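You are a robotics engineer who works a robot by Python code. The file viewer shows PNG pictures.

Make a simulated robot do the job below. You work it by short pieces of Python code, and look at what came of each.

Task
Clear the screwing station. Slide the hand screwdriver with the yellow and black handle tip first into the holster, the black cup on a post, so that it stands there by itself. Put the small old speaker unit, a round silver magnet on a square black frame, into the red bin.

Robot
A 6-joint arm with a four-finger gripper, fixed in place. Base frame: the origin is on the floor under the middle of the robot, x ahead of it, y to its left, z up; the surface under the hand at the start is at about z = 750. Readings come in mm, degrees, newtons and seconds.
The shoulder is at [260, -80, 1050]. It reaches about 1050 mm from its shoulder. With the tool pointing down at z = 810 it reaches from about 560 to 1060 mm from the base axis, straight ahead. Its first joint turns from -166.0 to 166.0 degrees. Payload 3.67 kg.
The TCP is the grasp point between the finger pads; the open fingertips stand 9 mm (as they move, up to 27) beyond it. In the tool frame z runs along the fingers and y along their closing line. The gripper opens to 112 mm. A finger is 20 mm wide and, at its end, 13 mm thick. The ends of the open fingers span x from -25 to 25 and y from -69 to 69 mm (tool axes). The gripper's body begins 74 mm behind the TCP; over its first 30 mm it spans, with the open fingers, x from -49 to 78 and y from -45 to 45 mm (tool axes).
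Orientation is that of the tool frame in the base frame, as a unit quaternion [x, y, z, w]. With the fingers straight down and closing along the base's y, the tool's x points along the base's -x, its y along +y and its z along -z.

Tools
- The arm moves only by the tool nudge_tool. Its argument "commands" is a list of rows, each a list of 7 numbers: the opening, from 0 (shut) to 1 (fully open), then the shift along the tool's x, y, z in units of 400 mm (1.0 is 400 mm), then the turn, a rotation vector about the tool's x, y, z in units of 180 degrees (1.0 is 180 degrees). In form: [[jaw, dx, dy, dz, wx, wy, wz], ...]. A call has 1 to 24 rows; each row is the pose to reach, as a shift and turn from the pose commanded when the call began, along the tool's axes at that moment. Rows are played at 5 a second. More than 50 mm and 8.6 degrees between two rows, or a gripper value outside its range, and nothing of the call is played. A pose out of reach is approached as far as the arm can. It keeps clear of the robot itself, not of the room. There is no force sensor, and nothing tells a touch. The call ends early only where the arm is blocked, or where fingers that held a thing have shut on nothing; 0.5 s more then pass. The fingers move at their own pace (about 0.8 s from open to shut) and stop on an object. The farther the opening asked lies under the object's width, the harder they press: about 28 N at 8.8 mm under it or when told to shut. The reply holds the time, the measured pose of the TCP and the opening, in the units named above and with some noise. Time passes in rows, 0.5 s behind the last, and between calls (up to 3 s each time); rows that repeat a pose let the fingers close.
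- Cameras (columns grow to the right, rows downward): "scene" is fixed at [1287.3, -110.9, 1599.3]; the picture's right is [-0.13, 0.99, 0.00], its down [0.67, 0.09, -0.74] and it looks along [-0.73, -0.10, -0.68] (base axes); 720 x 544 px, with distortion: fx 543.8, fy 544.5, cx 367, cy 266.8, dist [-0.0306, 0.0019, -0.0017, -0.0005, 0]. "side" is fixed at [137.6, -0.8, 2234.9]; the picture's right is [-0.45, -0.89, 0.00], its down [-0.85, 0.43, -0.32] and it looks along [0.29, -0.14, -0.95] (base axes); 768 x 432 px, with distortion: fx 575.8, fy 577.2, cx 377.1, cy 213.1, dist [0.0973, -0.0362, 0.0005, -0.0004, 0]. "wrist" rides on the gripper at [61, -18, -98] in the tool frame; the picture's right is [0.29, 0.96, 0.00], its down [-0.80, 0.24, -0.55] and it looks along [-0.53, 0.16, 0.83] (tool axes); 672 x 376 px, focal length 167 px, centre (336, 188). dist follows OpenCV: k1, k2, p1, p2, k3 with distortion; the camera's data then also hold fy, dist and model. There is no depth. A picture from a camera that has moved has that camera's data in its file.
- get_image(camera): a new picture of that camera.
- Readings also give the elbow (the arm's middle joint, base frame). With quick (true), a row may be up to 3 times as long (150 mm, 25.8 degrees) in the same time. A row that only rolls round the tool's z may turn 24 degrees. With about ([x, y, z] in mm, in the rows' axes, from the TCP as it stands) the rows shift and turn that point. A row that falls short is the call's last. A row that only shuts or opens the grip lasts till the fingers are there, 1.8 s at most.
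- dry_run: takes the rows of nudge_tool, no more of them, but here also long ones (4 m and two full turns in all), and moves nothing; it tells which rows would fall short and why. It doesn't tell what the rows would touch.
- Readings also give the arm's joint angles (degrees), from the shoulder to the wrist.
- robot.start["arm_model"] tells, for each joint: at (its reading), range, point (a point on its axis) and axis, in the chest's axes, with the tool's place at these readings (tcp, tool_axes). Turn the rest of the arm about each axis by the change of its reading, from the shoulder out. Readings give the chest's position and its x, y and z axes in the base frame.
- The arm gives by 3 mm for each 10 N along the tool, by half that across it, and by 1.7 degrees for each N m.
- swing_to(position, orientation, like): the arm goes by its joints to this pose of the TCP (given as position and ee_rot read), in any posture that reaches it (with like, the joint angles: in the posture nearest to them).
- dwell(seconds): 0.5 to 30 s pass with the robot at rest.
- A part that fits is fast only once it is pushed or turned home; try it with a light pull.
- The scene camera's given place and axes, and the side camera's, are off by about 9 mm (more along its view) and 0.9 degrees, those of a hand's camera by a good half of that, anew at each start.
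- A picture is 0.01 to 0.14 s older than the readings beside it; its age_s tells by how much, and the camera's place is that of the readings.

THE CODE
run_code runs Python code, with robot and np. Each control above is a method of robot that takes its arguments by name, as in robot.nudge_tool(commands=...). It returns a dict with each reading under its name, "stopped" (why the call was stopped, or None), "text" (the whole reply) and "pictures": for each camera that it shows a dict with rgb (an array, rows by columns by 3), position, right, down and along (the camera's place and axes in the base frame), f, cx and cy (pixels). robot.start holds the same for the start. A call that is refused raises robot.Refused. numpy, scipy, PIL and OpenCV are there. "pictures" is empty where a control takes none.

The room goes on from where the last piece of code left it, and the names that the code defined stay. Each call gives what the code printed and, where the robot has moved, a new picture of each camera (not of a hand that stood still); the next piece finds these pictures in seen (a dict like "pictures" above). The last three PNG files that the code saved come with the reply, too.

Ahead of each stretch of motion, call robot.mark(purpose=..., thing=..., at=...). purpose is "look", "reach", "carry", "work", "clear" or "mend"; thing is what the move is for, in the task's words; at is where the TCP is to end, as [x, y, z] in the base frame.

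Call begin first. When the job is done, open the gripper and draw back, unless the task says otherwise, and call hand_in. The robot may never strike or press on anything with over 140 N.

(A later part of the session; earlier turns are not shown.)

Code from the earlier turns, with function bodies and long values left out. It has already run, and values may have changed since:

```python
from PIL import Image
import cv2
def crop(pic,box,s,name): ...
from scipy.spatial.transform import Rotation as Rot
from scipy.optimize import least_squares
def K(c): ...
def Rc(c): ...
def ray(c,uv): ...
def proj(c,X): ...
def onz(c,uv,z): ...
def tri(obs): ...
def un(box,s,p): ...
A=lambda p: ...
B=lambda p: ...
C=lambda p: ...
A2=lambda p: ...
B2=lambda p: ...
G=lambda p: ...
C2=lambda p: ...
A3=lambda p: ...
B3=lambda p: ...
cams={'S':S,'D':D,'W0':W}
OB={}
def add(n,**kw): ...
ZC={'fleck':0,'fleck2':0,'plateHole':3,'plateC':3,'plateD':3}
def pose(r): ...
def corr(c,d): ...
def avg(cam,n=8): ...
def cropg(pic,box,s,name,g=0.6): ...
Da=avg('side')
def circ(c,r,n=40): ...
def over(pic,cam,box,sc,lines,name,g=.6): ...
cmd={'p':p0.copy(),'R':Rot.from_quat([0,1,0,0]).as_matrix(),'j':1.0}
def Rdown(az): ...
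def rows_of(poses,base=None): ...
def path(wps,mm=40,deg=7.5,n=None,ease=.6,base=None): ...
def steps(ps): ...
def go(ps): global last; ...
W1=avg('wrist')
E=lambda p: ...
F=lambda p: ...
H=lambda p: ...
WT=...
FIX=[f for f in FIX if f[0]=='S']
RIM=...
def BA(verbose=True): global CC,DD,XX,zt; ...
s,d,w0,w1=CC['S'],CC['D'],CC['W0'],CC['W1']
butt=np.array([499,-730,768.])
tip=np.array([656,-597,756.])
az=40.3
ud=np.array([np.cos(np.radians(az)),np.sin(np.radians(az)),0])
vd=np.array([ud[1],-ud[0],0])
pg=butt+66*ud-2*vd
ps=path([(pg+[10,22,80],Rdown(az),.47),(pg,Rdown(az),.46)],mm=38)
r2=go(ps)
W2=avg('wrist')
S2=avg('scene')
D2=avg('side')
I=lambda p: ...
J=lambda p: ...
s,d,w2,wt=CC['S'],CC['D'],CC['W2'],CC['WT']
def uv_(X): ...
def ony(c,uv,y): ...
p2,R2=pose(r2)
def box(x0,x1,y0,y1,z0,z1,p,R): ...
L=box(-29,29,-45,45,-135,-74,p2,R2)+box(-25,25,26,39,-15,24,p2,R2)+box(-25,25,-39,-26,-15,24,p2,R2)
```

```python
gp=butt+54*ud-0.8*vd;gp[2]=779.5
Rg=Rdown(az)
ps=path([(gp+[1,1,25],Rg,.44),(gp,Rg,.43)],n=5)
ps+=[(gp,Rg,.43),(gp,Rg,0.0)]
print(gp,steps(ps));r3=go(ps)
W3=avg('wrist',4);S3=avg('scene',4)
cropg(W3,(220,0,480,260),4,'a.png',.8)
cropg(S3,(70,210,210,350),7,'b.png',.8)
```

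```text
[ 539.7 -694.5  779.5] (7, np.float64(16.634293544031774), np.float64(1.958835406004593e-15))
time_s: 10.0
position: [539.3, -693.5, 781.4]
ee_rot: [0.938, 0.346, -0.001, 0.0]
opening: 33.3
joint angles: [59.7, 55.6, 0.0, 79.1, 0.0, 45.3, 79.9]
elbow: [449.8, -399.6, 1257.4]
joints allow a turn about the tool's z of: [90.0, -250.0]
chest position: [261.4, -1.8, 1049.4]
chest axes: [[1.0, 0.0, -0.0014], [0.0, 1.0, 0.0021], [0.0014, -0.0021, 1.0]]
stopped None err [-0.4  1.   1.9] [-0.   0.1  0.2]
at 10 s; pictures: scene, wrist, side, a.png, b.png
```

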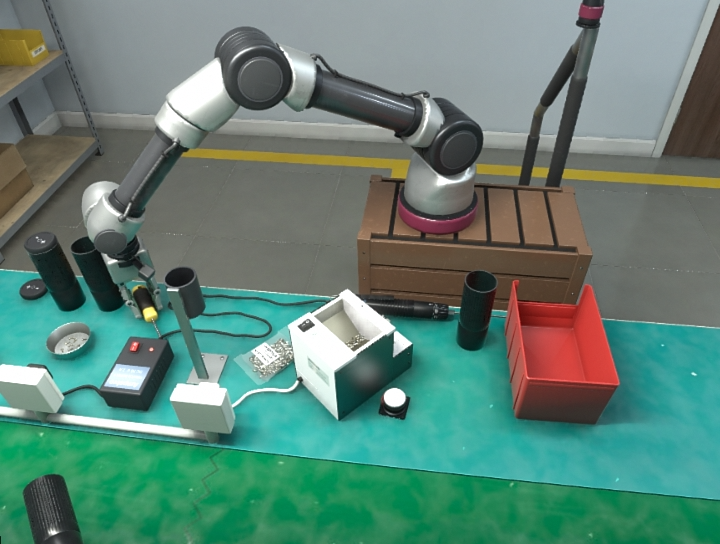

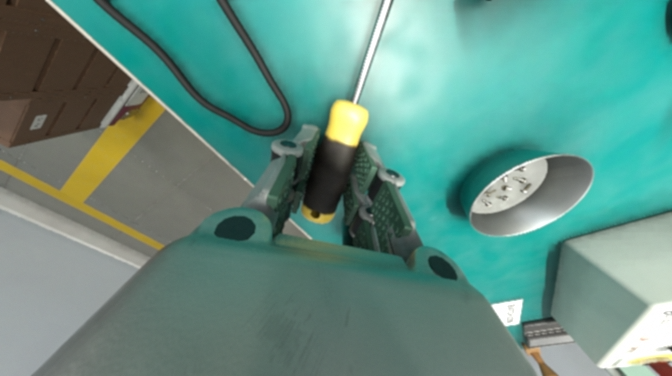

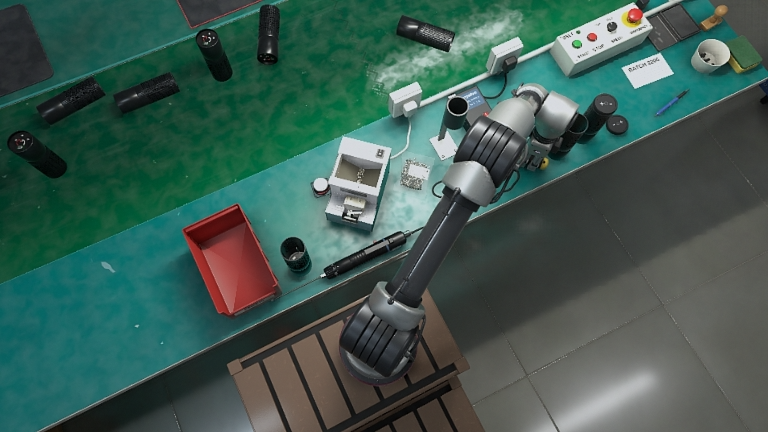

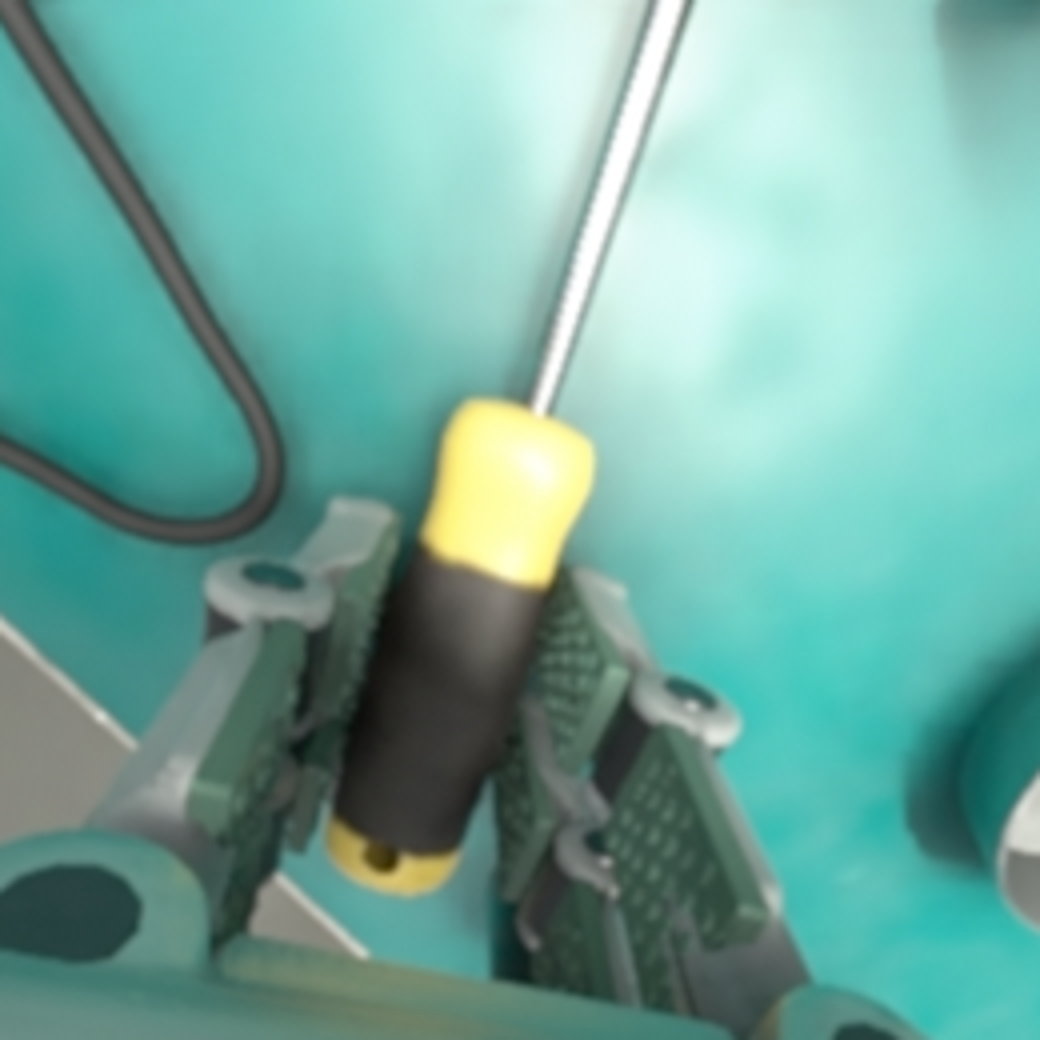

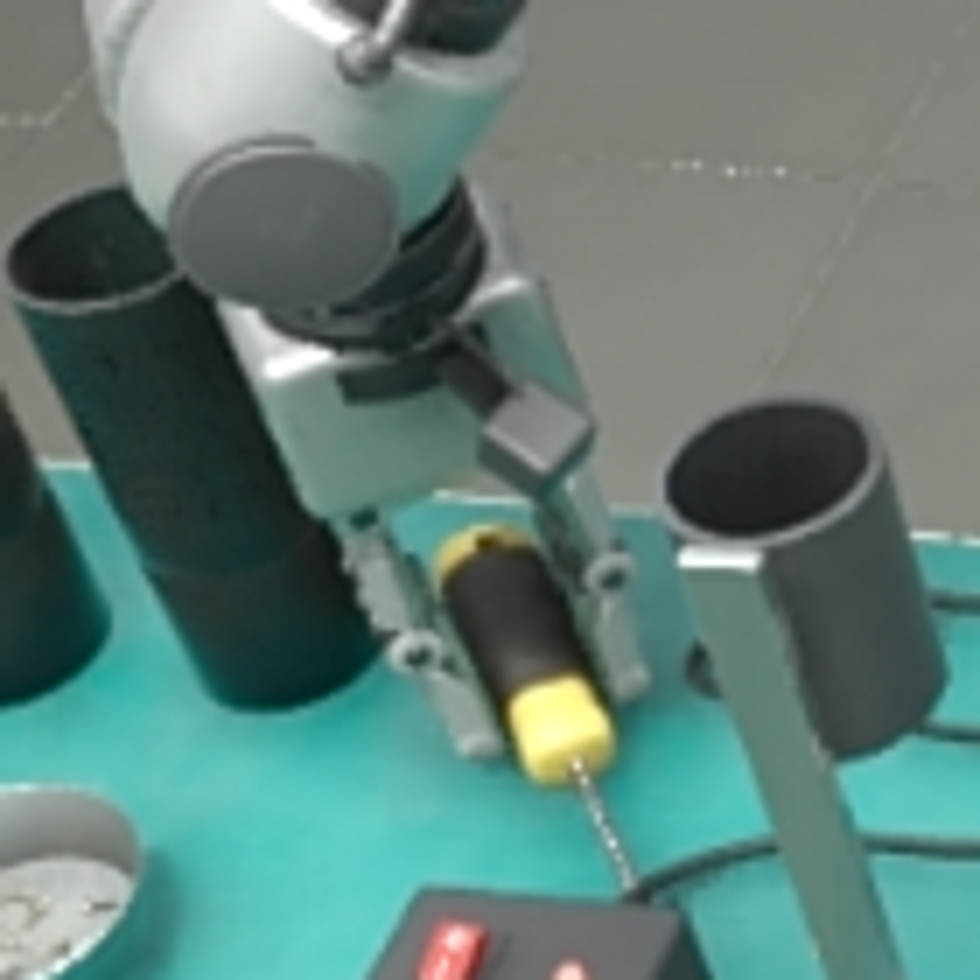

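```python
tipT=Rg.T@(tip-gp);print(tipT)
def bytip(t,a,pit):
    R=Rdown(a)@Rot.from_rotvec([0,-np.radians(pit),0]).as_matrix();return np.array(t,float)-R@tipT,R,0.
def grid(x0,x1,y0,y1,z0,z1,n=7): return np.array(np.meshgrid(np.linspace(x0,x1,n),np.linspace(y0,y1,n),np.linspace(z0,z1,n))).reshape(3,-1).T
def hand(o): return np.r_[grid(-29,29,-43,43,-125,-74),grid(-49,0,-22,22,-125,-74),grid(30,100,-45,5,-140,-90),grid(-25,25,o/2,o/2+13,-15,26),grid(-25,25,-o/2-13,-o/2,-15,26),grid(-26,26,-o/2-20,o/2+20,-74,-10),grid(-45,45,-45,45,-200,-150),grid(-70,70,-100,100,-300,-185)]
SD=np.r_[grid(-56,52,-17,17,-4,30),np.linspace([50,0,17],tipT,15)]
def cyl(Pw,c,r,z0,z1):
    dr=np.hypot(Pw[:,0]-c[0],Pw[:,1]-c[1])-r;dz=np.maximum(Pw[:,2]-z1,z0-Pw[:,2])
    return np.where((dr<0)&(dz<0),np.maximum(dr,dz),np.hypot(np.maximum(dr,0),np.maximum(dz,0))).min()
cup=XX['cup'];t2=XX['tube2']
def chk(ps):
    for p,R,j in ps:
        Pw=p+hand(33)@R.T;Ps=p+SD@R.T
        print(p,'tip',p+R@tipT,'tube %.0f %.0f cup %.0f %.0f minz %.0f'%(cyl(Pw,t2,30,750,911),cyl(Ps,t2,30,750,911),cyl(Pw,cup,28,750,987),cyl(Ps,cup,28,750,987),Pw[:,2].min()))
ps=path([bytip((645,-607,757),31.5,3),bytip((632,-618,757),24.5,6),bytip((619,-631,758),21,10)],n=7)
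b={'p':ps[-1][0],'R':ps[-1][1],'j':0}
ps+=path([bytip((610,-637,785),21,17),bytip((598,-622,880),32,40)],n=7,base=b)
print(steps(ps));chk([(gp,Rg,0)]+ps)
def Rside(a):
    a=np.radians(a);z=np.array([np.cos(a),np.sin(a),0]);x=np.array([0,0,-1.]);return np.c_[x,np.cross(z,x),z]
print(robot.dry_run(commands=rows_of(ps))['text'])
for a in (-100,-90,-75):
    R=Rside(a);q=[ps[-1],(cup+[0,0,20]-R@tipT,R,0),(cup+[0,0,-122]-R@tipT,R,0),(cup+[0,0,-122]-R@tipT-R[:,2]*60,R,0)]
    print(a,robot.dry_run(commands=rows_of(q)))
```

```text
[151.8   0.9  23.5]
(14, np.float64(37.24441194930811), np.float64(6.662609394730295))
[ 539.7 -694.5  779.5] tip [ 656. -597.  756.] tube 7 12 cup 98 66 minz 754
[ 536.  -692.7  780.9] tip [ 654.6 -598.3  756.2] tube 7 16 cup 98 68 minz 755
[ 528.  -689.2  783.9] tip [ 651.1 -601.5  756.6] tube 9 27 cup 97 72 minz 757
[ 517.2 -685.1  788.1] tip [ 645.5 -606.6  757. ] tube 16 40 cup 97 78 minz 761
[ 506.1 -680.8  792.1] tip [ 638.9 -612.1  757. ] tube 25 51 cup 97 85 minz 764
[ 494.9 -678.8  797.2] tip [ 630.7 -619.2  757. ] tube 33 59 cup 99 95 minz 769
[ 486.7 -680.6  803.8] tip [ 623.  -626.9  757.6] tube 35 61 cup 101 105 minz 774
[ 483.  -682.2  807.5] tip [ 619. -631.  758.] tube 34 60 cup 103 110 minz 778
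[ 481.7 -683.7  820.4] tip [ 616.  -633.1  765.8] tube 33 59 cup 101 113 minz 790
[ 480.6 -685.7  848. ] tip [ 610.7 -636.7  782.6] tube 34 58 cup 95 119 minz 816
[ 482.2 -685.4  884.3] tip [ 605.  -637.8  805.3] tube 38 58 cup 85 122 minz 851
[ 487.7 -684.   920.5] tip [ 600.9 -635.6  828.7] tube 41 57 cup 72 122 minz 886
[ 497.1 -680.9  956.4] tip [ 598.6 -630.6  852.7] tube 47 57 cup 63 119 minz 921
[ 506.6 -677.1  983.1] tip [ 598.  -625.   871.2] tube 61 68 cup 60 115 minz 947
[ 511.7 -674.8  995.6] tip [ 598. -622.  880.] tube 70 75 cup 60 112 minz 960
every row is in reach
-100 {'stopped': None, 'text': 'every row is in reach', 'every row is in reach': '', 'pictures': {}}
-90 {'stopped': None, 'text': 'every row is in reach', 'every row is in reach': '', 'pictures': {}}
-75 {'stopped': None, 'text': 'would fall short: row 3, 4 (row 3: joint 6 at its end (1 is at the shoulder); short by 32.0 mm and 0.0 degrees; another posture of the arm reaches the last pose)', 'would fall short': 'row 3, 4 (row 3: joint 6 at its end (1 is at the shoulder); short by 32.0 mm and 0.0 degrees; another posture of the arm reaches the last pose)', 'pictures': {}}
at 10 s; pictures: scene, wrist, side
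```

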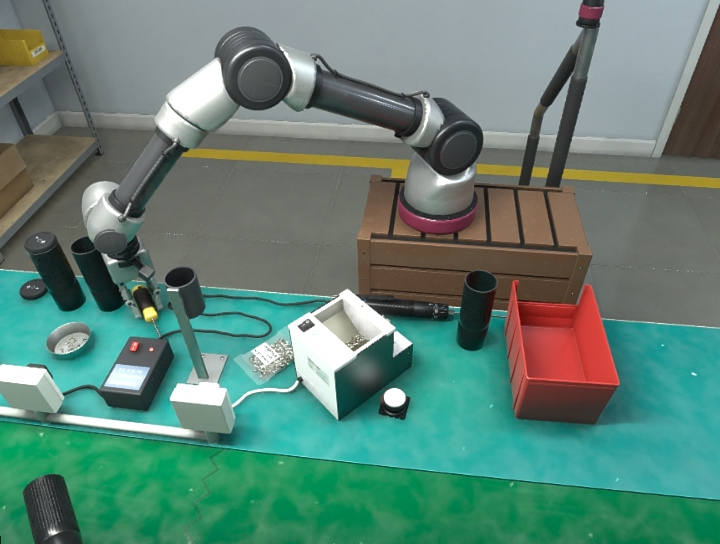

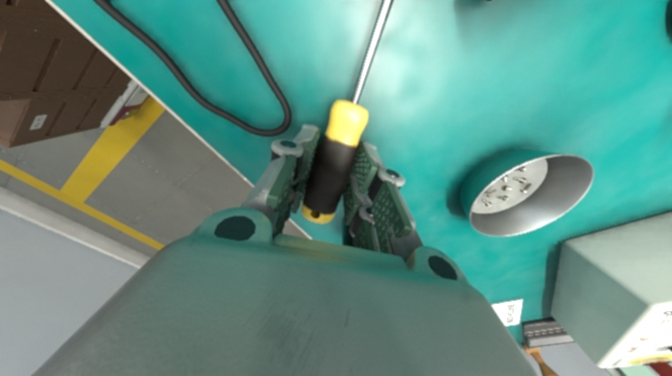

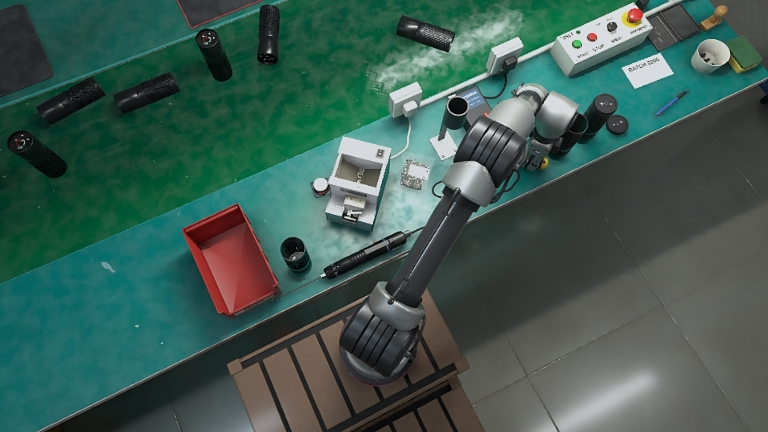

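```python
AM=robot.start['arm_model'];chest=np.array([261.2,-1.7,1049.3]);CA=np.array([[1,0,-.0014],[0,1,.0015],[.0014,-.0015,1]]).T
def fk(q):
    R=np.eye(3);t=np.zeros(3);pts_=[]
    for i in range(7):
        a=np.array(AM['axis'][i]);p=np.array(AM['point'][i]);pts_.append(chest+CA@(R@p+t))
        Ri=Rot.from_rotvec(a*np.radians(q[i]-AM['at'][i])).as_matrix()
        t=t+R@(p-Ri@p);R=R@Ri
    return chest+CA@(R@np.array(AM['tcp'])+t),CA@R@np.array(AM['tool_axes']).T,np.array(pts_)
def ik(p,R,q0):
    q0=np.array(q0,float)
    def f(q):
        a,b,_=fk(q);return np.r_[a-p,300*Rot.from_matrix(b.T@R).as_rotvec(),1e-3*(q-q0)]
    return least_squares(f,q0).x
q=r3['joint angles'];print(fk(q)[0])
def jp(ps,q,every=1):
    for i,(p,R,j) in enumerate(ps):
        q=ik(p,R,q)
        if i%every==0 or i==len(ps)-1: print(p,q,'elbow',fk(q)[2][3],'wrist',fk(q)[2][5])
    return q
q1=jp(ps,q,4)
for a in (-130,-115,-105,-90):
    R=Rside(a);b={'p':ps[-1][0],'R':ps[-1][1],'j':0}
    print(a)
    pp=path([(cup+[0,0,20]-R@tipT,R,0)],base=b)
    q2=jp(pp,q1,4)
    jp([(cup+[0,0,-122]-R@tipT,R,0),(cup+[0,0,-110]-R@tipT-R[:,2]*50,R,0)],q2)
```

```text
[ 537.4 -692.2  783.8]
[ 536.  -692.7  780.9] [59.7 55.8  0.  79.4 -0.6 44.7 81.9] elbow [ 448.5 -403.2 1255.4] wrist [ 537.3 -691.7 1017.4]
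[ 494.9 -678.8  797.2] [ 60.1  51.1   0.   88.5  -9.6  41.4 103.1] elbow [ 436.9 -389.1 1285.2] wrist [ 518.7 -668.2 1032.2]
[ 480.6 -685.7  848. ] [ 58.3  47.5   0.   89.8 -22.   47.9 116.2] elbow [ 438.3 -370.3 1307. ] wrist [ 542.8 -661.8 1074.9]
[ 506.6 -677.1  983.1] [ 50.   39.3   0.   92.1 -42.7  63.6 124.5] elbow [ 452.5 -310.5 1353. ] wrist [ 631.9 -603.2 1169.6]
[ 511.7 -674.8  995.6] [ 49.   38.5   0.   92.5 -44.6  64.7 124.5] elbow [ 453.7 -304.2 1357. ] wrist [ 640.6 -594.4 1176.8]
-130
[ 519.3 -666.8 1002.5] [ 47.6  37.9   0.   93.7 -46.6  65.8 126.5] elbow [ 457.1 -296.6 1360.2] wrist [ 652.2 -580.3 1178. ]
[ 600.5 -580.5 1077. ] [ 32.4  35.2   0.  100.1 -61.7  82.6 139.2] elbow [ 493.9 -229.7 1373.6] wrist [ 760.  -437.3 1177. ]
[ 681.7 -494.1 1151.5] [ 20.3  37.1  -0.  100.  -73.3 102.1 139.7] elbow [ 530.1 -181.  1364. ] wrist [ 835.9 -315.1 1160.4]
[ 689.3 -486.1 1158.5] [ 19.4  37.4  -0.   99.9 -74.6 103.9 139.2] elbow [ 533.  -177.2 1362.7] wrist [ 841.4 -305.  1158.6]
[ 689.3 -486.1 1016.5] [ 19.1  49.5  -0.  101.5 -71.5 100.  152.8] elbow [ 589.5 -195.  1294.8] wrist [ 841.4 -305.  1016.6]
[ 721.4 -447.8 1028.5] [ 14.5  50.2  -0.   97.4 -68.1 103.3 150.3] elbow [ 600.2 -169.4 1290.7] wrist [ 873.5 -266.7 1028.6]
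-115
[ 519.1 -666.6 1002.5] [ 47.6  37.5   0.   94.4 -47.   65.  126.6] elbow [ 455.7 -295.3 1362. ] wrist [ 650.5 -578.1 1178.1]
[ 597.9 -578.9 1077. ] [ 32.5  31.2   0.  107.7 -68.   76.  141.9] elbow [ 474.4 -217.7 1391.9] wrist [ 735.1 -414.2 1176.8]
[ 676.6 -491.2 1151.5] [ 20.   30.    0.  113.4 -83.8  92.1 144.3] elbow [ 491.6 -165.7 1397.5] wrist [ 781.5 -279.4 1160.2]
[ 684.  -483.  1158.5] [ 19.1  30.    0.  113.8 -85.3  93.5 143.9] elbow [ 492.9 -161.9 1397.5] wrist [ 784.  -268.7 1158.6]
[ 684.  -483.  1016.5] [ 19.   43.6   0.  115.6 -84.4  92.2 159.3] elbow [ 564.  -185.9 1329.5] wrist [ 784.  -268.7 1016.6]
[ 705.1 -437.7 1028.5] [ 13.3  42.9   0.  114.2 -79.2  94.5 157.6] elbow [ 569.6 -154.5 1333.4] wrist [ 805.2 -223.4 1028.6]
-105
[ 518.1 -667.5 1001.8] [ 47.8  37.4   0.   94.6 -47.1  64.5 126.5] elbow [ 454.6 -295.5 1362.5] wrist [ 648.4 -578.7 1178.1]
[ 586.8 -588.8 1068.2] [ 34.6  29.4   0.  110.9 -70.2  70.2 142.6] elbow [ 459.9 -219.  1400.1] wrist [ 711.1 -420.3 1178.1]
[ 659.9 -504.8 1139. ] [ 22.8  25.8   0.  120.4 -89.4  83.5 148. ] elbow [ 463.3 -166.6 1414.6] wrist [ 739.4 -283.4 1162.9]
[ 680.1 -481.7 1158.5] [ 20.3  25.2   0.  122.2 -94.5  87.2 147.5] elbow [ 463.5 -156.5 1416.7] wrist [ 741.4 -253.3 1158.6]
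[ 680.1 -481.7 1016.5] [ 20.4  40.1   0.  124.  -95.2  88.6 164.2] elbow [ 544.9 -187.1 1348.5] wrist [ 741.4 -253.3 1016.6]
[ 693.  -433.4 1028.5] [ 14.   38.6   0.  124.5 -89.   90.3 163.1] elbow [ 547.2 -152.5 1356.5] wrist [ 754.4 -205.  1028.6]
-90
[ 516.8 -668.8 1000.6] [ 48.   37.4   0.   94.7 -47.   64.  126.2] elbow [ 453.4 -296.1 1362.9] wrist [ 645.7 -580.1 1178. ]
[ 571.1 -603.9 1055.2] [ 37.9  27.7   0.  113.5 -72.   63.  142.7] elbow [ 443.6 -224.  1406.9] wrist [ 681.4 -435.9 1179.9]
[ 629.1 -534.8 1113.4] [ 29.2  21.6   0.  126.4 -95.4  70.9 152.6] elbow [ 429.1 -175.7 1429.6] wrist [ 686.5 -312.  1168.1]
[ 674.  -481.2 1158.5] [  24.9   18.6    0.   132.8 -112.2   78.4  153.7] elbow [ 417.3 -154.3 1439.2] wrist [ 674.1 -244.7 1158.6]
[ 674.  -481.2 1016.5] [  25.3   35.9    0.   134.6 -115.    86.   171.4] elbow [ 513.9 -201.3 1370.4] wrist [ 674.1 -244.7 1016.5]
[ 674.  -431.2 1028.5] [  18.2   33.2    0.   137.8 -108.    87.2  171.4] elbow [ 512.2 -164.1 1383.3] wrist [ 674.1 -194.7 1028.5]
at 10 s; pictures: none, as the robot has not moved
```

```python
robot.mark(purpose='carry',thing='hand screwdriver with the yellow and black handle',at=[683,-483,1158])
r4=go(ps[:9])
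W4=avg('wrist',4);S4=avg('scene',4)
cropg(W4,(220,0,480,260),4,'a.png',.8)
cropg(S4,(90,220,230,360),7,'b.png',.8)
```

```text
time_s: 12.3
position: [480.2, -684.4, 850.5]
ee_rot: [0.973, 0.181, -0.139, 0.027]
opening: 33.3
joint angles: [58.3, 46.8, 0.0, 90.6, -22.1, 47.7, 116.3]
elbow: [435.5, -367.2, 1312.3]
joints allow a turn about the tool's z of: [50.0, -280.0]
chest position: [261.4, -1.9, 1049.4]
chest axes: [[1.0, -0.0002, -0.0014], [0.0002, 1.0, 0.0021], [0.0014, -0.0021, 1.0]]
stopped None err [-0.4  1.3  2.5] [-0.1 -0.1  0.1]
at 12 s; pictures: scene, wrist, side, a.png, b.png
```

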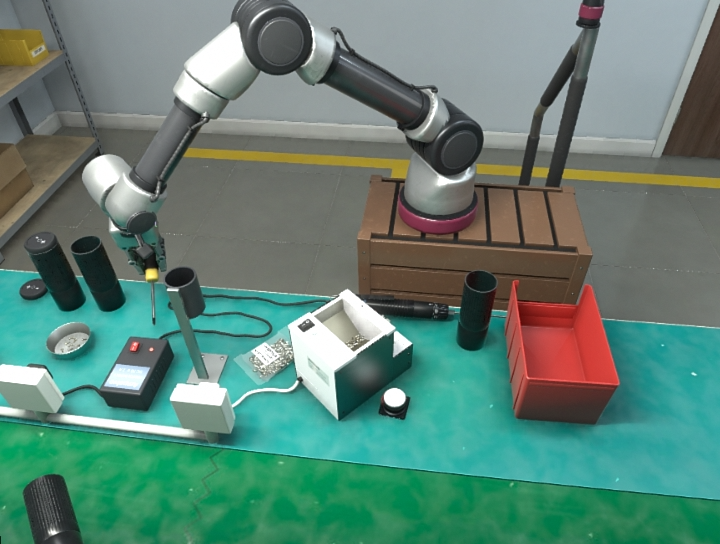

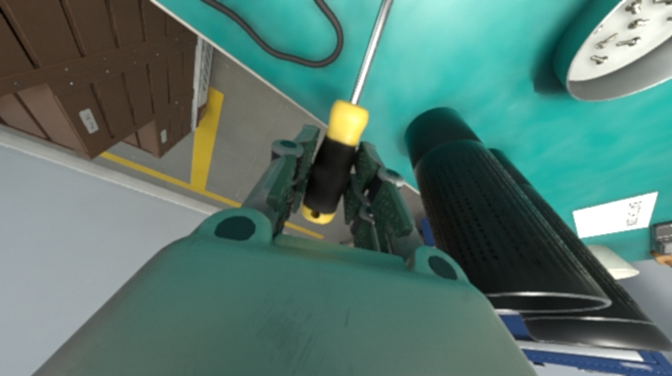

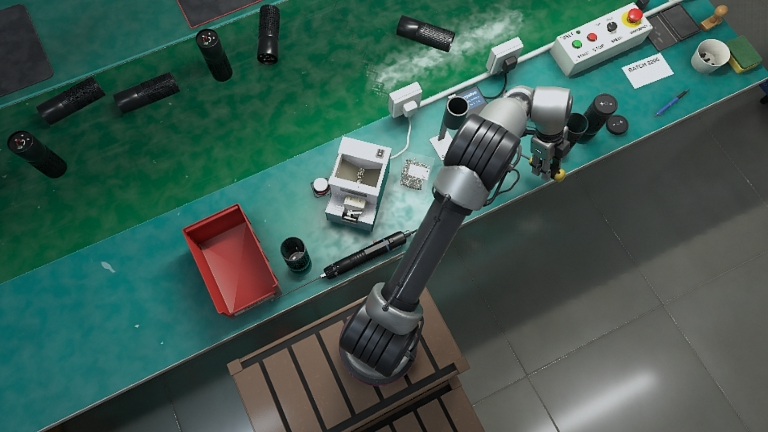

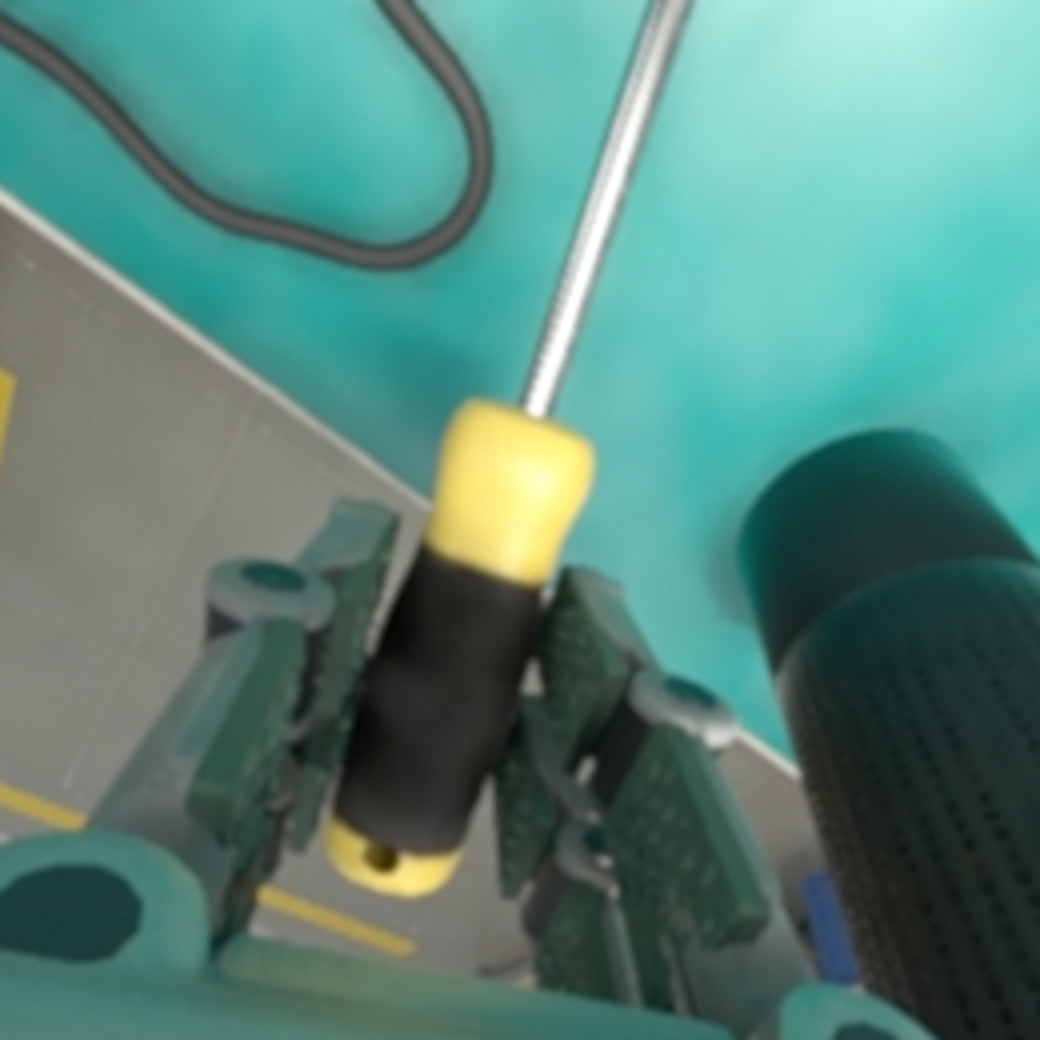

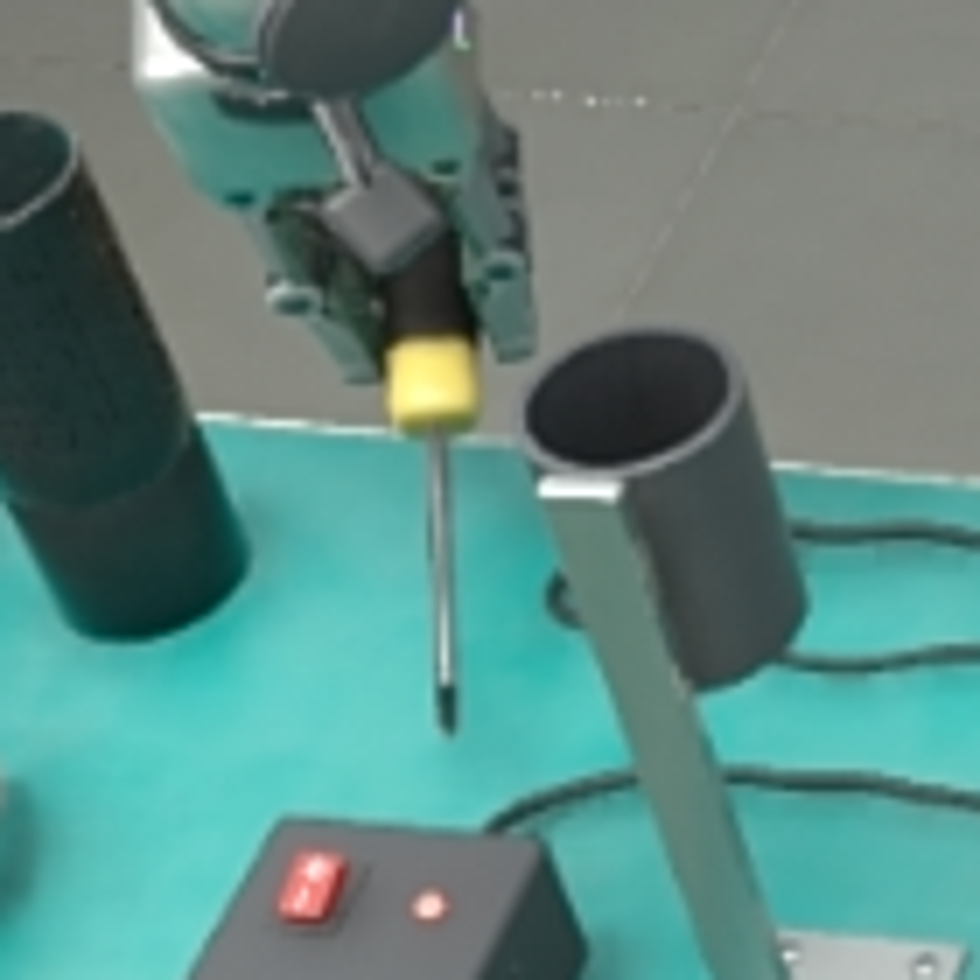

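```python
p4,R4=pose(r4)
print(proj(s,p4+R4@tipT),un((90,220),7,(448,738)))
ps=path([bytip((603,-630,880),32,38),bytip((628,-572,1000),52,68),bytip((cup[0],cup[1],1012),67,86.7)],mm=30,deg=6.5)
print(steps(ps));chk(ps);jp(ps,r4['joint angles'],4)
dr=robot.dry_run(commands=rows_of(ps))['text'];print(dr)
ok=min(min(cyl(p+hand(33)@R.T,cup,28,750,987),cyl(p+SD@R.T,cup,28,750,987)) for p,R,j in ps)
if dr.startswith('every') and ok>18:
    r5=go(ps)
    W5=avg('wrist',4);S5=avg('scene');D5=avg('side')
    p5,R5=pose(r5)
    L=[circ(cup,23),[cup],[p5+R5@tipT],[p5+R5@np.array([52,.8,17.5])]]
    over(S5,s,(110,150,260,330),6,L,'a.png',.7);over(D5,d,(420,55,510,145),11,L,'b.png',.7)
```

```text
[[153.9 322.8]] (153.57142857142856, 325.0)
(19, np.float64(31.991087191314936), np.float64(5.15439513101151))
[ 481.9 -685.7  858.3] tip [ 609.8 -635.8  789.4] tube 37 58 cup 92 118 minz 826
[ 485.2 -685.6  880.1] tip [ 608.1 -634.   804. ] tube 37 57 cup 84 118 minz 847
[ 490.5 -685.5  908.5] tip [ 606.4 -632.1  823. ] tube 36 54 cup 75 117 minz 874
[ 496.9 -685.4  936. ] tip [ 605.  -630.8  841.6] tube 39 51 cup 68 116 minz 901
[ 504.1 -685.2  962.4] tip [ 604.  -630.1  859.6] tube 44 53 cup 66 116 minz 927
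[ 511.9 -685.   987.7] tip [ 603.1 -630.   877. ] tube 58 63 cup 66 116 minz 952
[ 520.9 -683.  1013. ] tip [ 602.9 -628.8  895.1] tube 79 79 cup 68 115 minz 977
[ 531.6 -676.5 1040.2] tip [ 604.  -624.   915.3] tube 106 100 cup 71 111 minz 1004
[ 543.8 -666.2 1067.5] tip [ 606.5 -616.4  936.4] tube 136 127 cup 75 103 minz 1032
[ 557.2 -653.1 1093.4] tip [ 610.  -606.9  956.8] tube 167 156 cup 83 93 minz 1058
[ 571.3 -638.  1116.4] tip [ 614.5 -596.5  975. ] tube 196 182 cup 92 82 minz 1079
[ 585.8 -621.7 1134.7] tip [ 619.7 -585.8  989.4] tube 223 200 cup 101 70 minz 1088
[ 600.2 -605.2 1146.9] tip [ 625.6 -575.6  998.3] tube 245 214 cup 104 59 minz 1091
[ 614.6 -588.4 1152.8] tip [ 632.2 -565.8 1001.9] tube 263 226 cup 102 49 minz 1089
[ 629.7 -568.3 1157.5] tip [ 640.3 -553.6 1005. ] tube 283 241 cup 99 37 minz 1085
[ 645.3 -545.4 1161.2] tip [ 649.9 -539.3 1007.9] tube 305 257 cup 99 26 minz 1081
[ 661.5 -520.2 1163.8] tip [ 661.1 -523.4 1010.3] tube 328 276 cup 105 23 minz 1077
[ 673.9 -500.3 1164.8] tip [ 670.3 -510.7 1011.6] tube 345 291 cup 113 25 minz 1072
[ 679.8 -490.8 1164.9] tip [ 674.9 -504.7 1012. ] tube 353 298 cup 117 25 minz 1070
[ 481.9 -685.7  858.3] [ 57.8  46.8  -0.   89.9 -23.5  49.1 116.9] elbow [ 439.3 -365.9 1311.2] wrist [ 549.2 -659.2 1083.5]
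[ 504.1 -685.2  962.4] [ 51.8  40.8  -0.   90.2 -38.3  60.9 121.6] elbow [ 450.3 -322.7 1344.8] wrist [ 616.9 -621.7 1160.3]
[ 543.8 -666.2 1067.5] [ 44.3  35.    0.   92.6 -53.5  70.9 123.8] elbow [ 457.6 -274.  1374.5] wrist [ 683.6 -551.9 1220.2]
[ 600.2 -605.2 1146.9] [ 34.3  28.8   0.  101.1 -68.8  78.6 128.8] elbow [ 457.5 -216.1 1402.6] wrist [ 737.  -437.  1241.3]
[ 661.5 -520.2 1163.8] [ 23.5  27.1   0.  112.1 -82.6  86.3 139.3] elbow [ 469.9 -172.3 1409.4] wrist [ 766.9 -310.8 1195.4]
[ 679.8 -490.8 1164.9] [ 20.   27.3   0.  114.8 -85.7  89.2 142.2] elbow [ 476.3 -160.1 1408.5] wrist [ 772.1 -273.5 1178.6]
every row is in reach
time_s: 16.5
position: [679.5, -490.3, 1165.4]
ee_rot: [0.608, 0.401, -0.572, 0.377]
opening: 33.3
joint angles: [20.0, 26.8, 0.0, 114.9, -85.4, 89.2, 141.9]
elbow: [472.6, -159.2, 1411.9]
joints allow a turn about the tool's z of: [30.0, -310.0]
chest position: [261.6, 0.1, 1048.7]
chest axes: [[1.0, -0.0002, -0.0016], [0.0002, 1.0, 0.0009], [0.0016, -0.0009, 1.0]]
stopped None err [-0.3  0.5  0.5] [ 0.2 -0.1 -0.2]
at 16 s; pictures: scene, wrist, side, a.png, b.png
```

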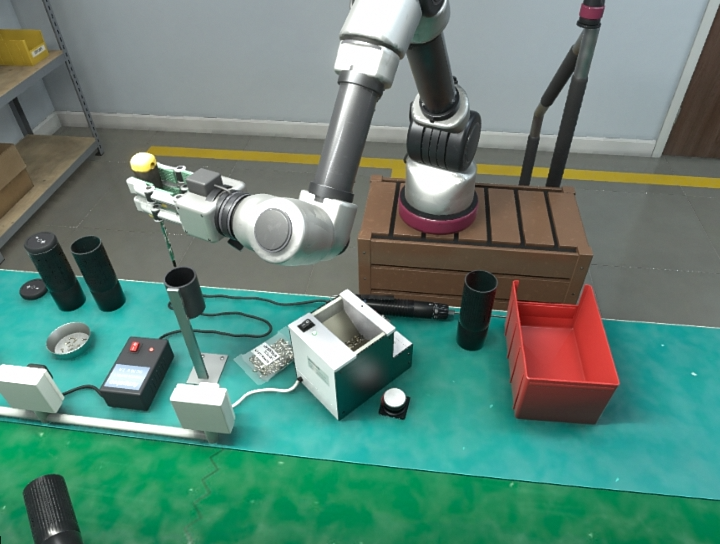

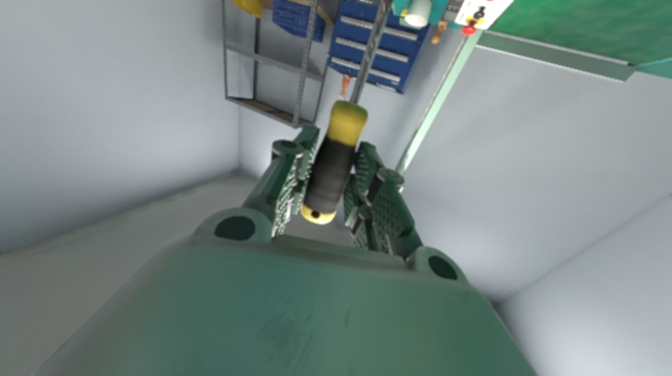

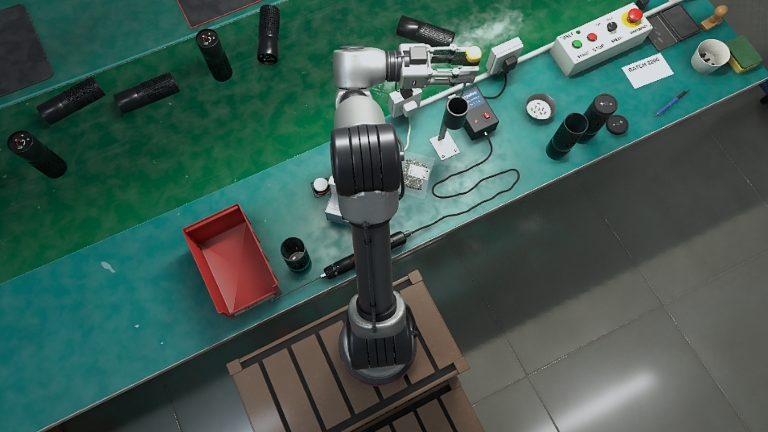

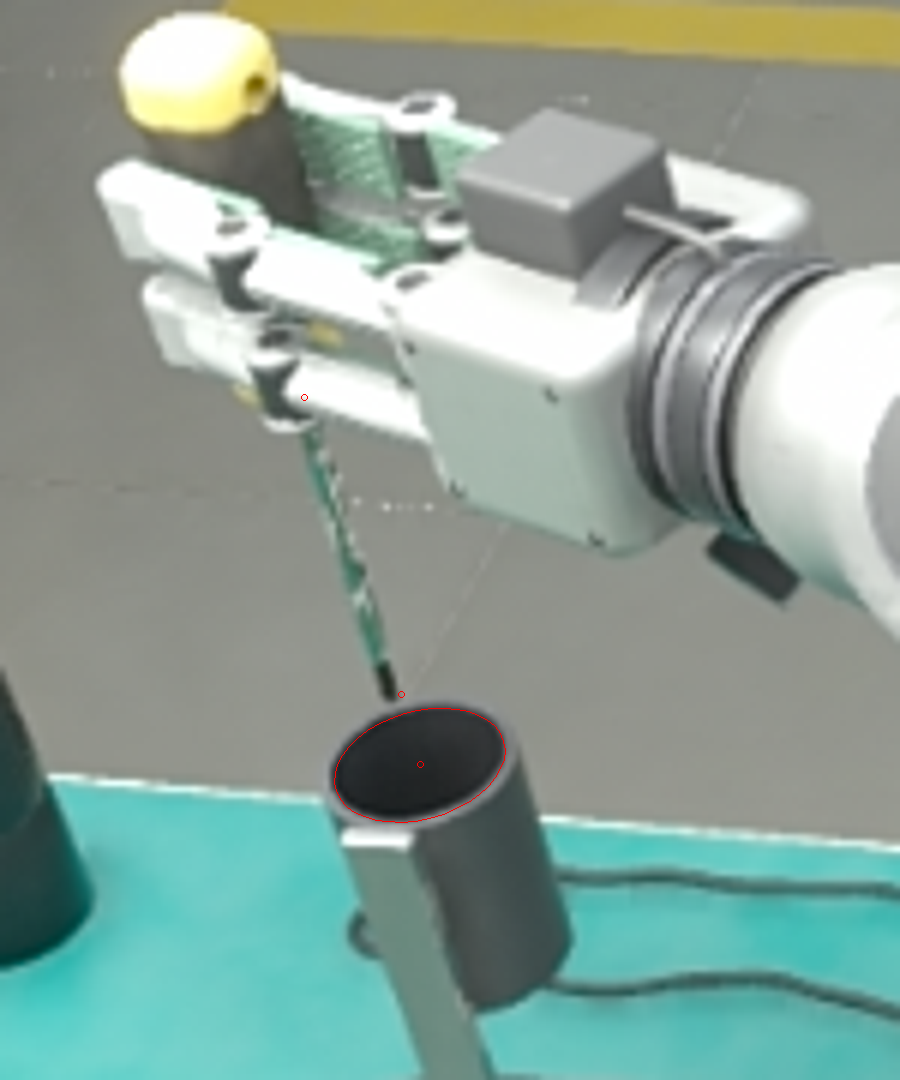

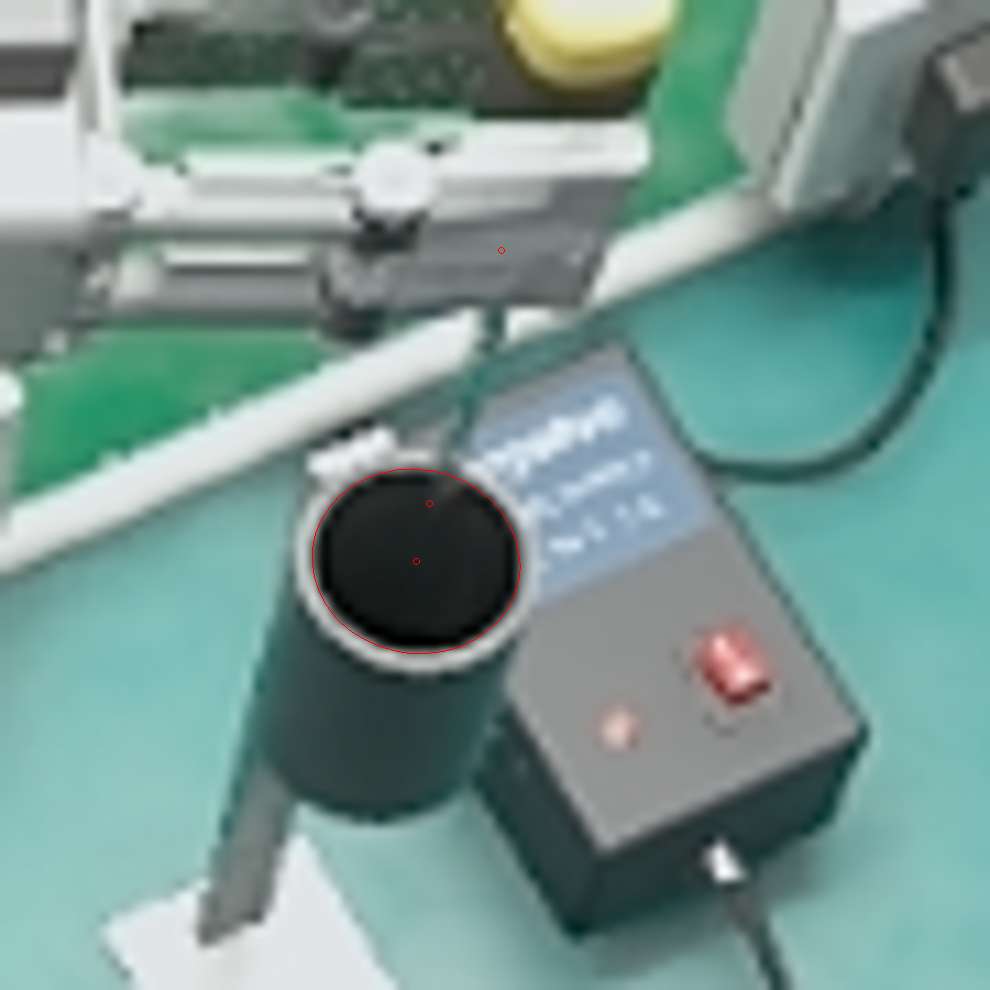

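```python
M=lambda p:un((110,150),6,p);N=lambda p:un((420,55),11,p)
def plane(c,a,b):
    o,d1=ray(c,a);_,d2=ray(c,b);n=np.cross(d1,d2);n/=np.linalg.norm(n);return n,n@o
# yellow cap centroids
def ycent(pic,bx):
    a=np.asarray(pic['rgb'],float)[bx[1]:bx[3],bx[0]:bx[2]];m=(a[...,0]>120)&(a[...,0]-a[...,2]>25)
    ys,xs=np.nonzero(m);h=cv2.convexHull(np.c_[xs,ys].astype(np.int32));mo=cv2.moments(h);return (mo['m10']/mo['m00']+bx[0],mo['m01']/mo['m00']+bx[1])
cD=ycent(D5,(460,40,490,68));cS=M((198,73));print(cD,cS)
print('cap',tri([(s,cS),(d,cD)]),'tip',tri([(s,M((393,706))),(d,N((443,500)))]))
n1,e1=plane(s,M((312,435)),M((389,692)));n2,e2=plane(d,N((494,325)),N((449,485)))
n3,e3=plane(s,cS,M((389,692)));n4,e4=plane(d,cD,N((449,485)))
for z in (1010,1100,1200):
    print(z,np.linalg.solve(np.array([n1,n2,[0,0,1]]),[e1,e2,z])-cup,np.linalg.solve(np.array([n3,n4,[0,0,1]]),[e3,e4,z])-cup)
df=np.abs(D5['rgb']-Da['rgb']).sum(2)
im=Image.fromarray(np.clip(df*2.5,0,255).astype(np.uint8)).crop((440,70,485,115)).resize((900,900),Image.BICUBIC);im.save('a.png')
cropg(D5,(440,40,490,115),13,'b.png',.5)
```

```text
(471.8578431372549, 55.89052287581699) (142.58333333333334, 161.75)
cap (array([ 670.8, -503.9, 1202.3]), array([2.8, 2.8])) tip (array([ 675.5, -507.4, 1009. ]), array([0.8, 0.8]))
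1010 [-0.6 -2.7 23.3] [-0.7 -2.7 23.3]
1100 [ -1.8  -1.3 113.3] [ -0.9  -1.5 113.3]
1200 [ -3.1   0.2 213.3] [ -1.1  -0.1 213.3]
at 16 s; pictures: a.png, b.png
```

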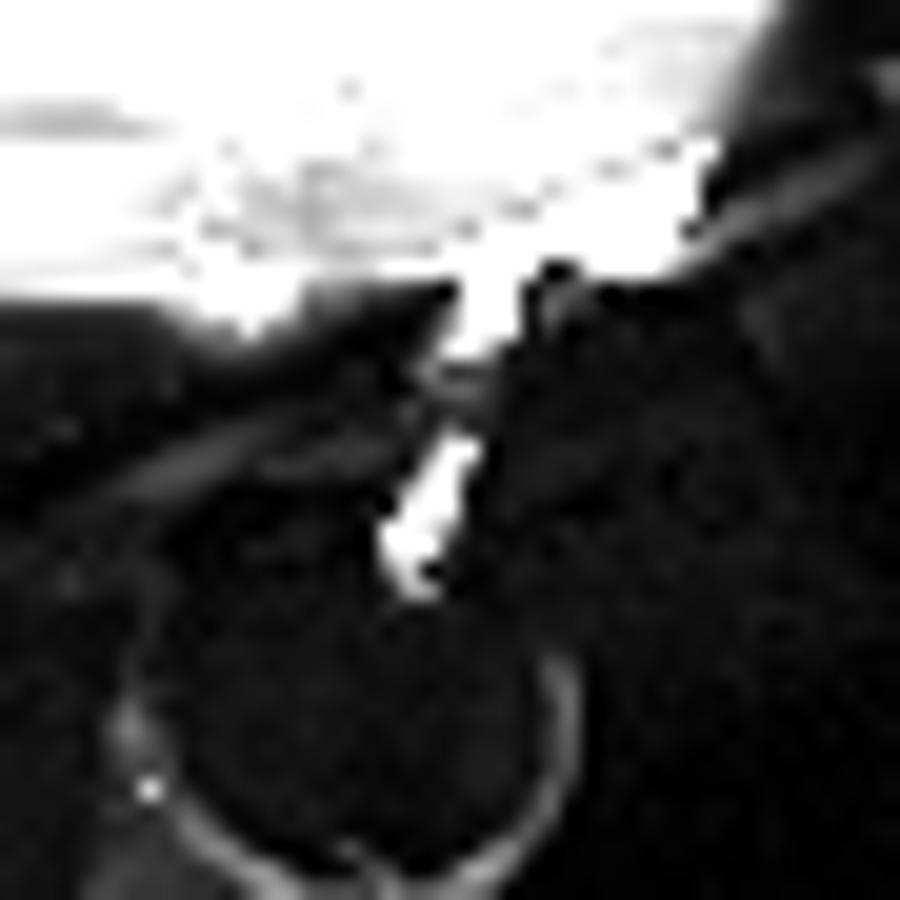

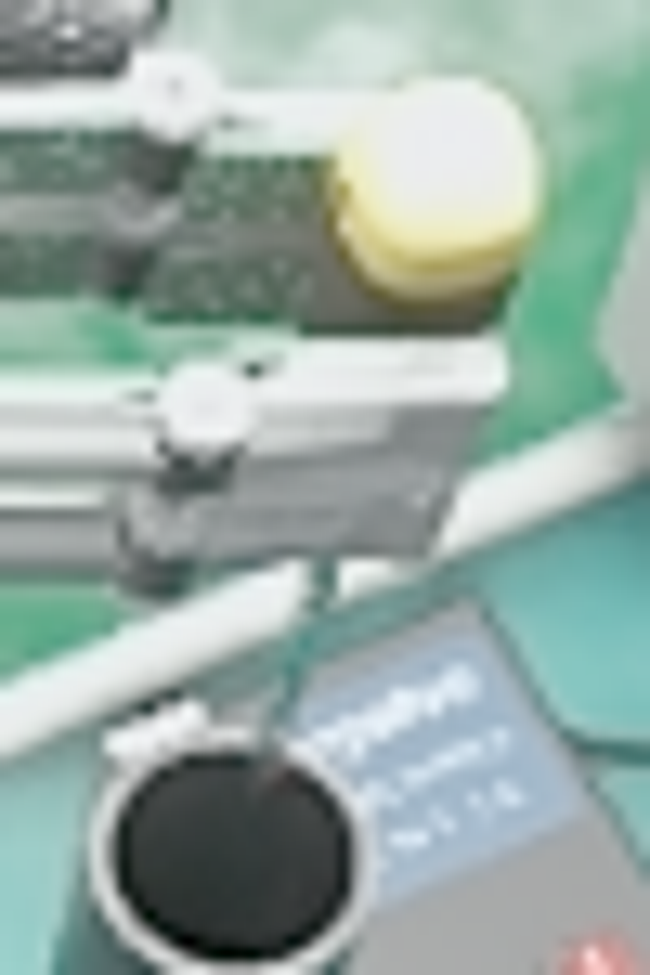

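```python
Ri=cmd['R'];pa=cmd['p']+[.7,2.2,0]
pe=np.array([pa[0],pa[1],1018.])
robot.mark(purpose='carry',thing='hand screwdriver into the holster',at=pe.round().tolist())
ps=path([(pa-[0,0,25],Ri,0),(pe,Ri,0)],n=11)
print(steps(ps));dr=robot.dry_run(commands=rows_of(ps))['text'];print(dr)
if dr.startswith('every'):
    r6=go(ps)
    W6=avg('wrist',4);S6=avg('scene');D6=avg('side',4)
    cropg(S6,(130,210,270,380),6,'a.png',.7);cropg(W6,(220,0,480,260),4,'b.png',.7);cropg(D6,(410,65,500,165),9,'c.png',.7)
```

```text
(11, np.float64(16.003332401229954), np.float64(0.0))
every row is in reach
time_s: 18.9
position: [679.3, -486.3, 1020.7]
ee_rot: [0.608, 0.401, -0.572, 0.378]
opening: 33.3
joint angles: [19.7, 40.4, 0.0, 118.0, -85.5, 88.1, 158.5]
elbow: [547.9, -182.6, 1344.6]
joints allow a turn about the tool's z of: [10.0, -330.0]
chest position: [261.7, -0.0, 1048.7]
chest axes: [[1.0, 0.0, -0.0017], [0.0, 1.0, 0.0011], [0.0017, -0.0011, 1.0]]
stopped None err [-1.2  2.3  2.7] [ 0.1 -0.1 -0.1]
at 19 s; pictures: scene, wrist, side, a.png, b.png, c.png
```

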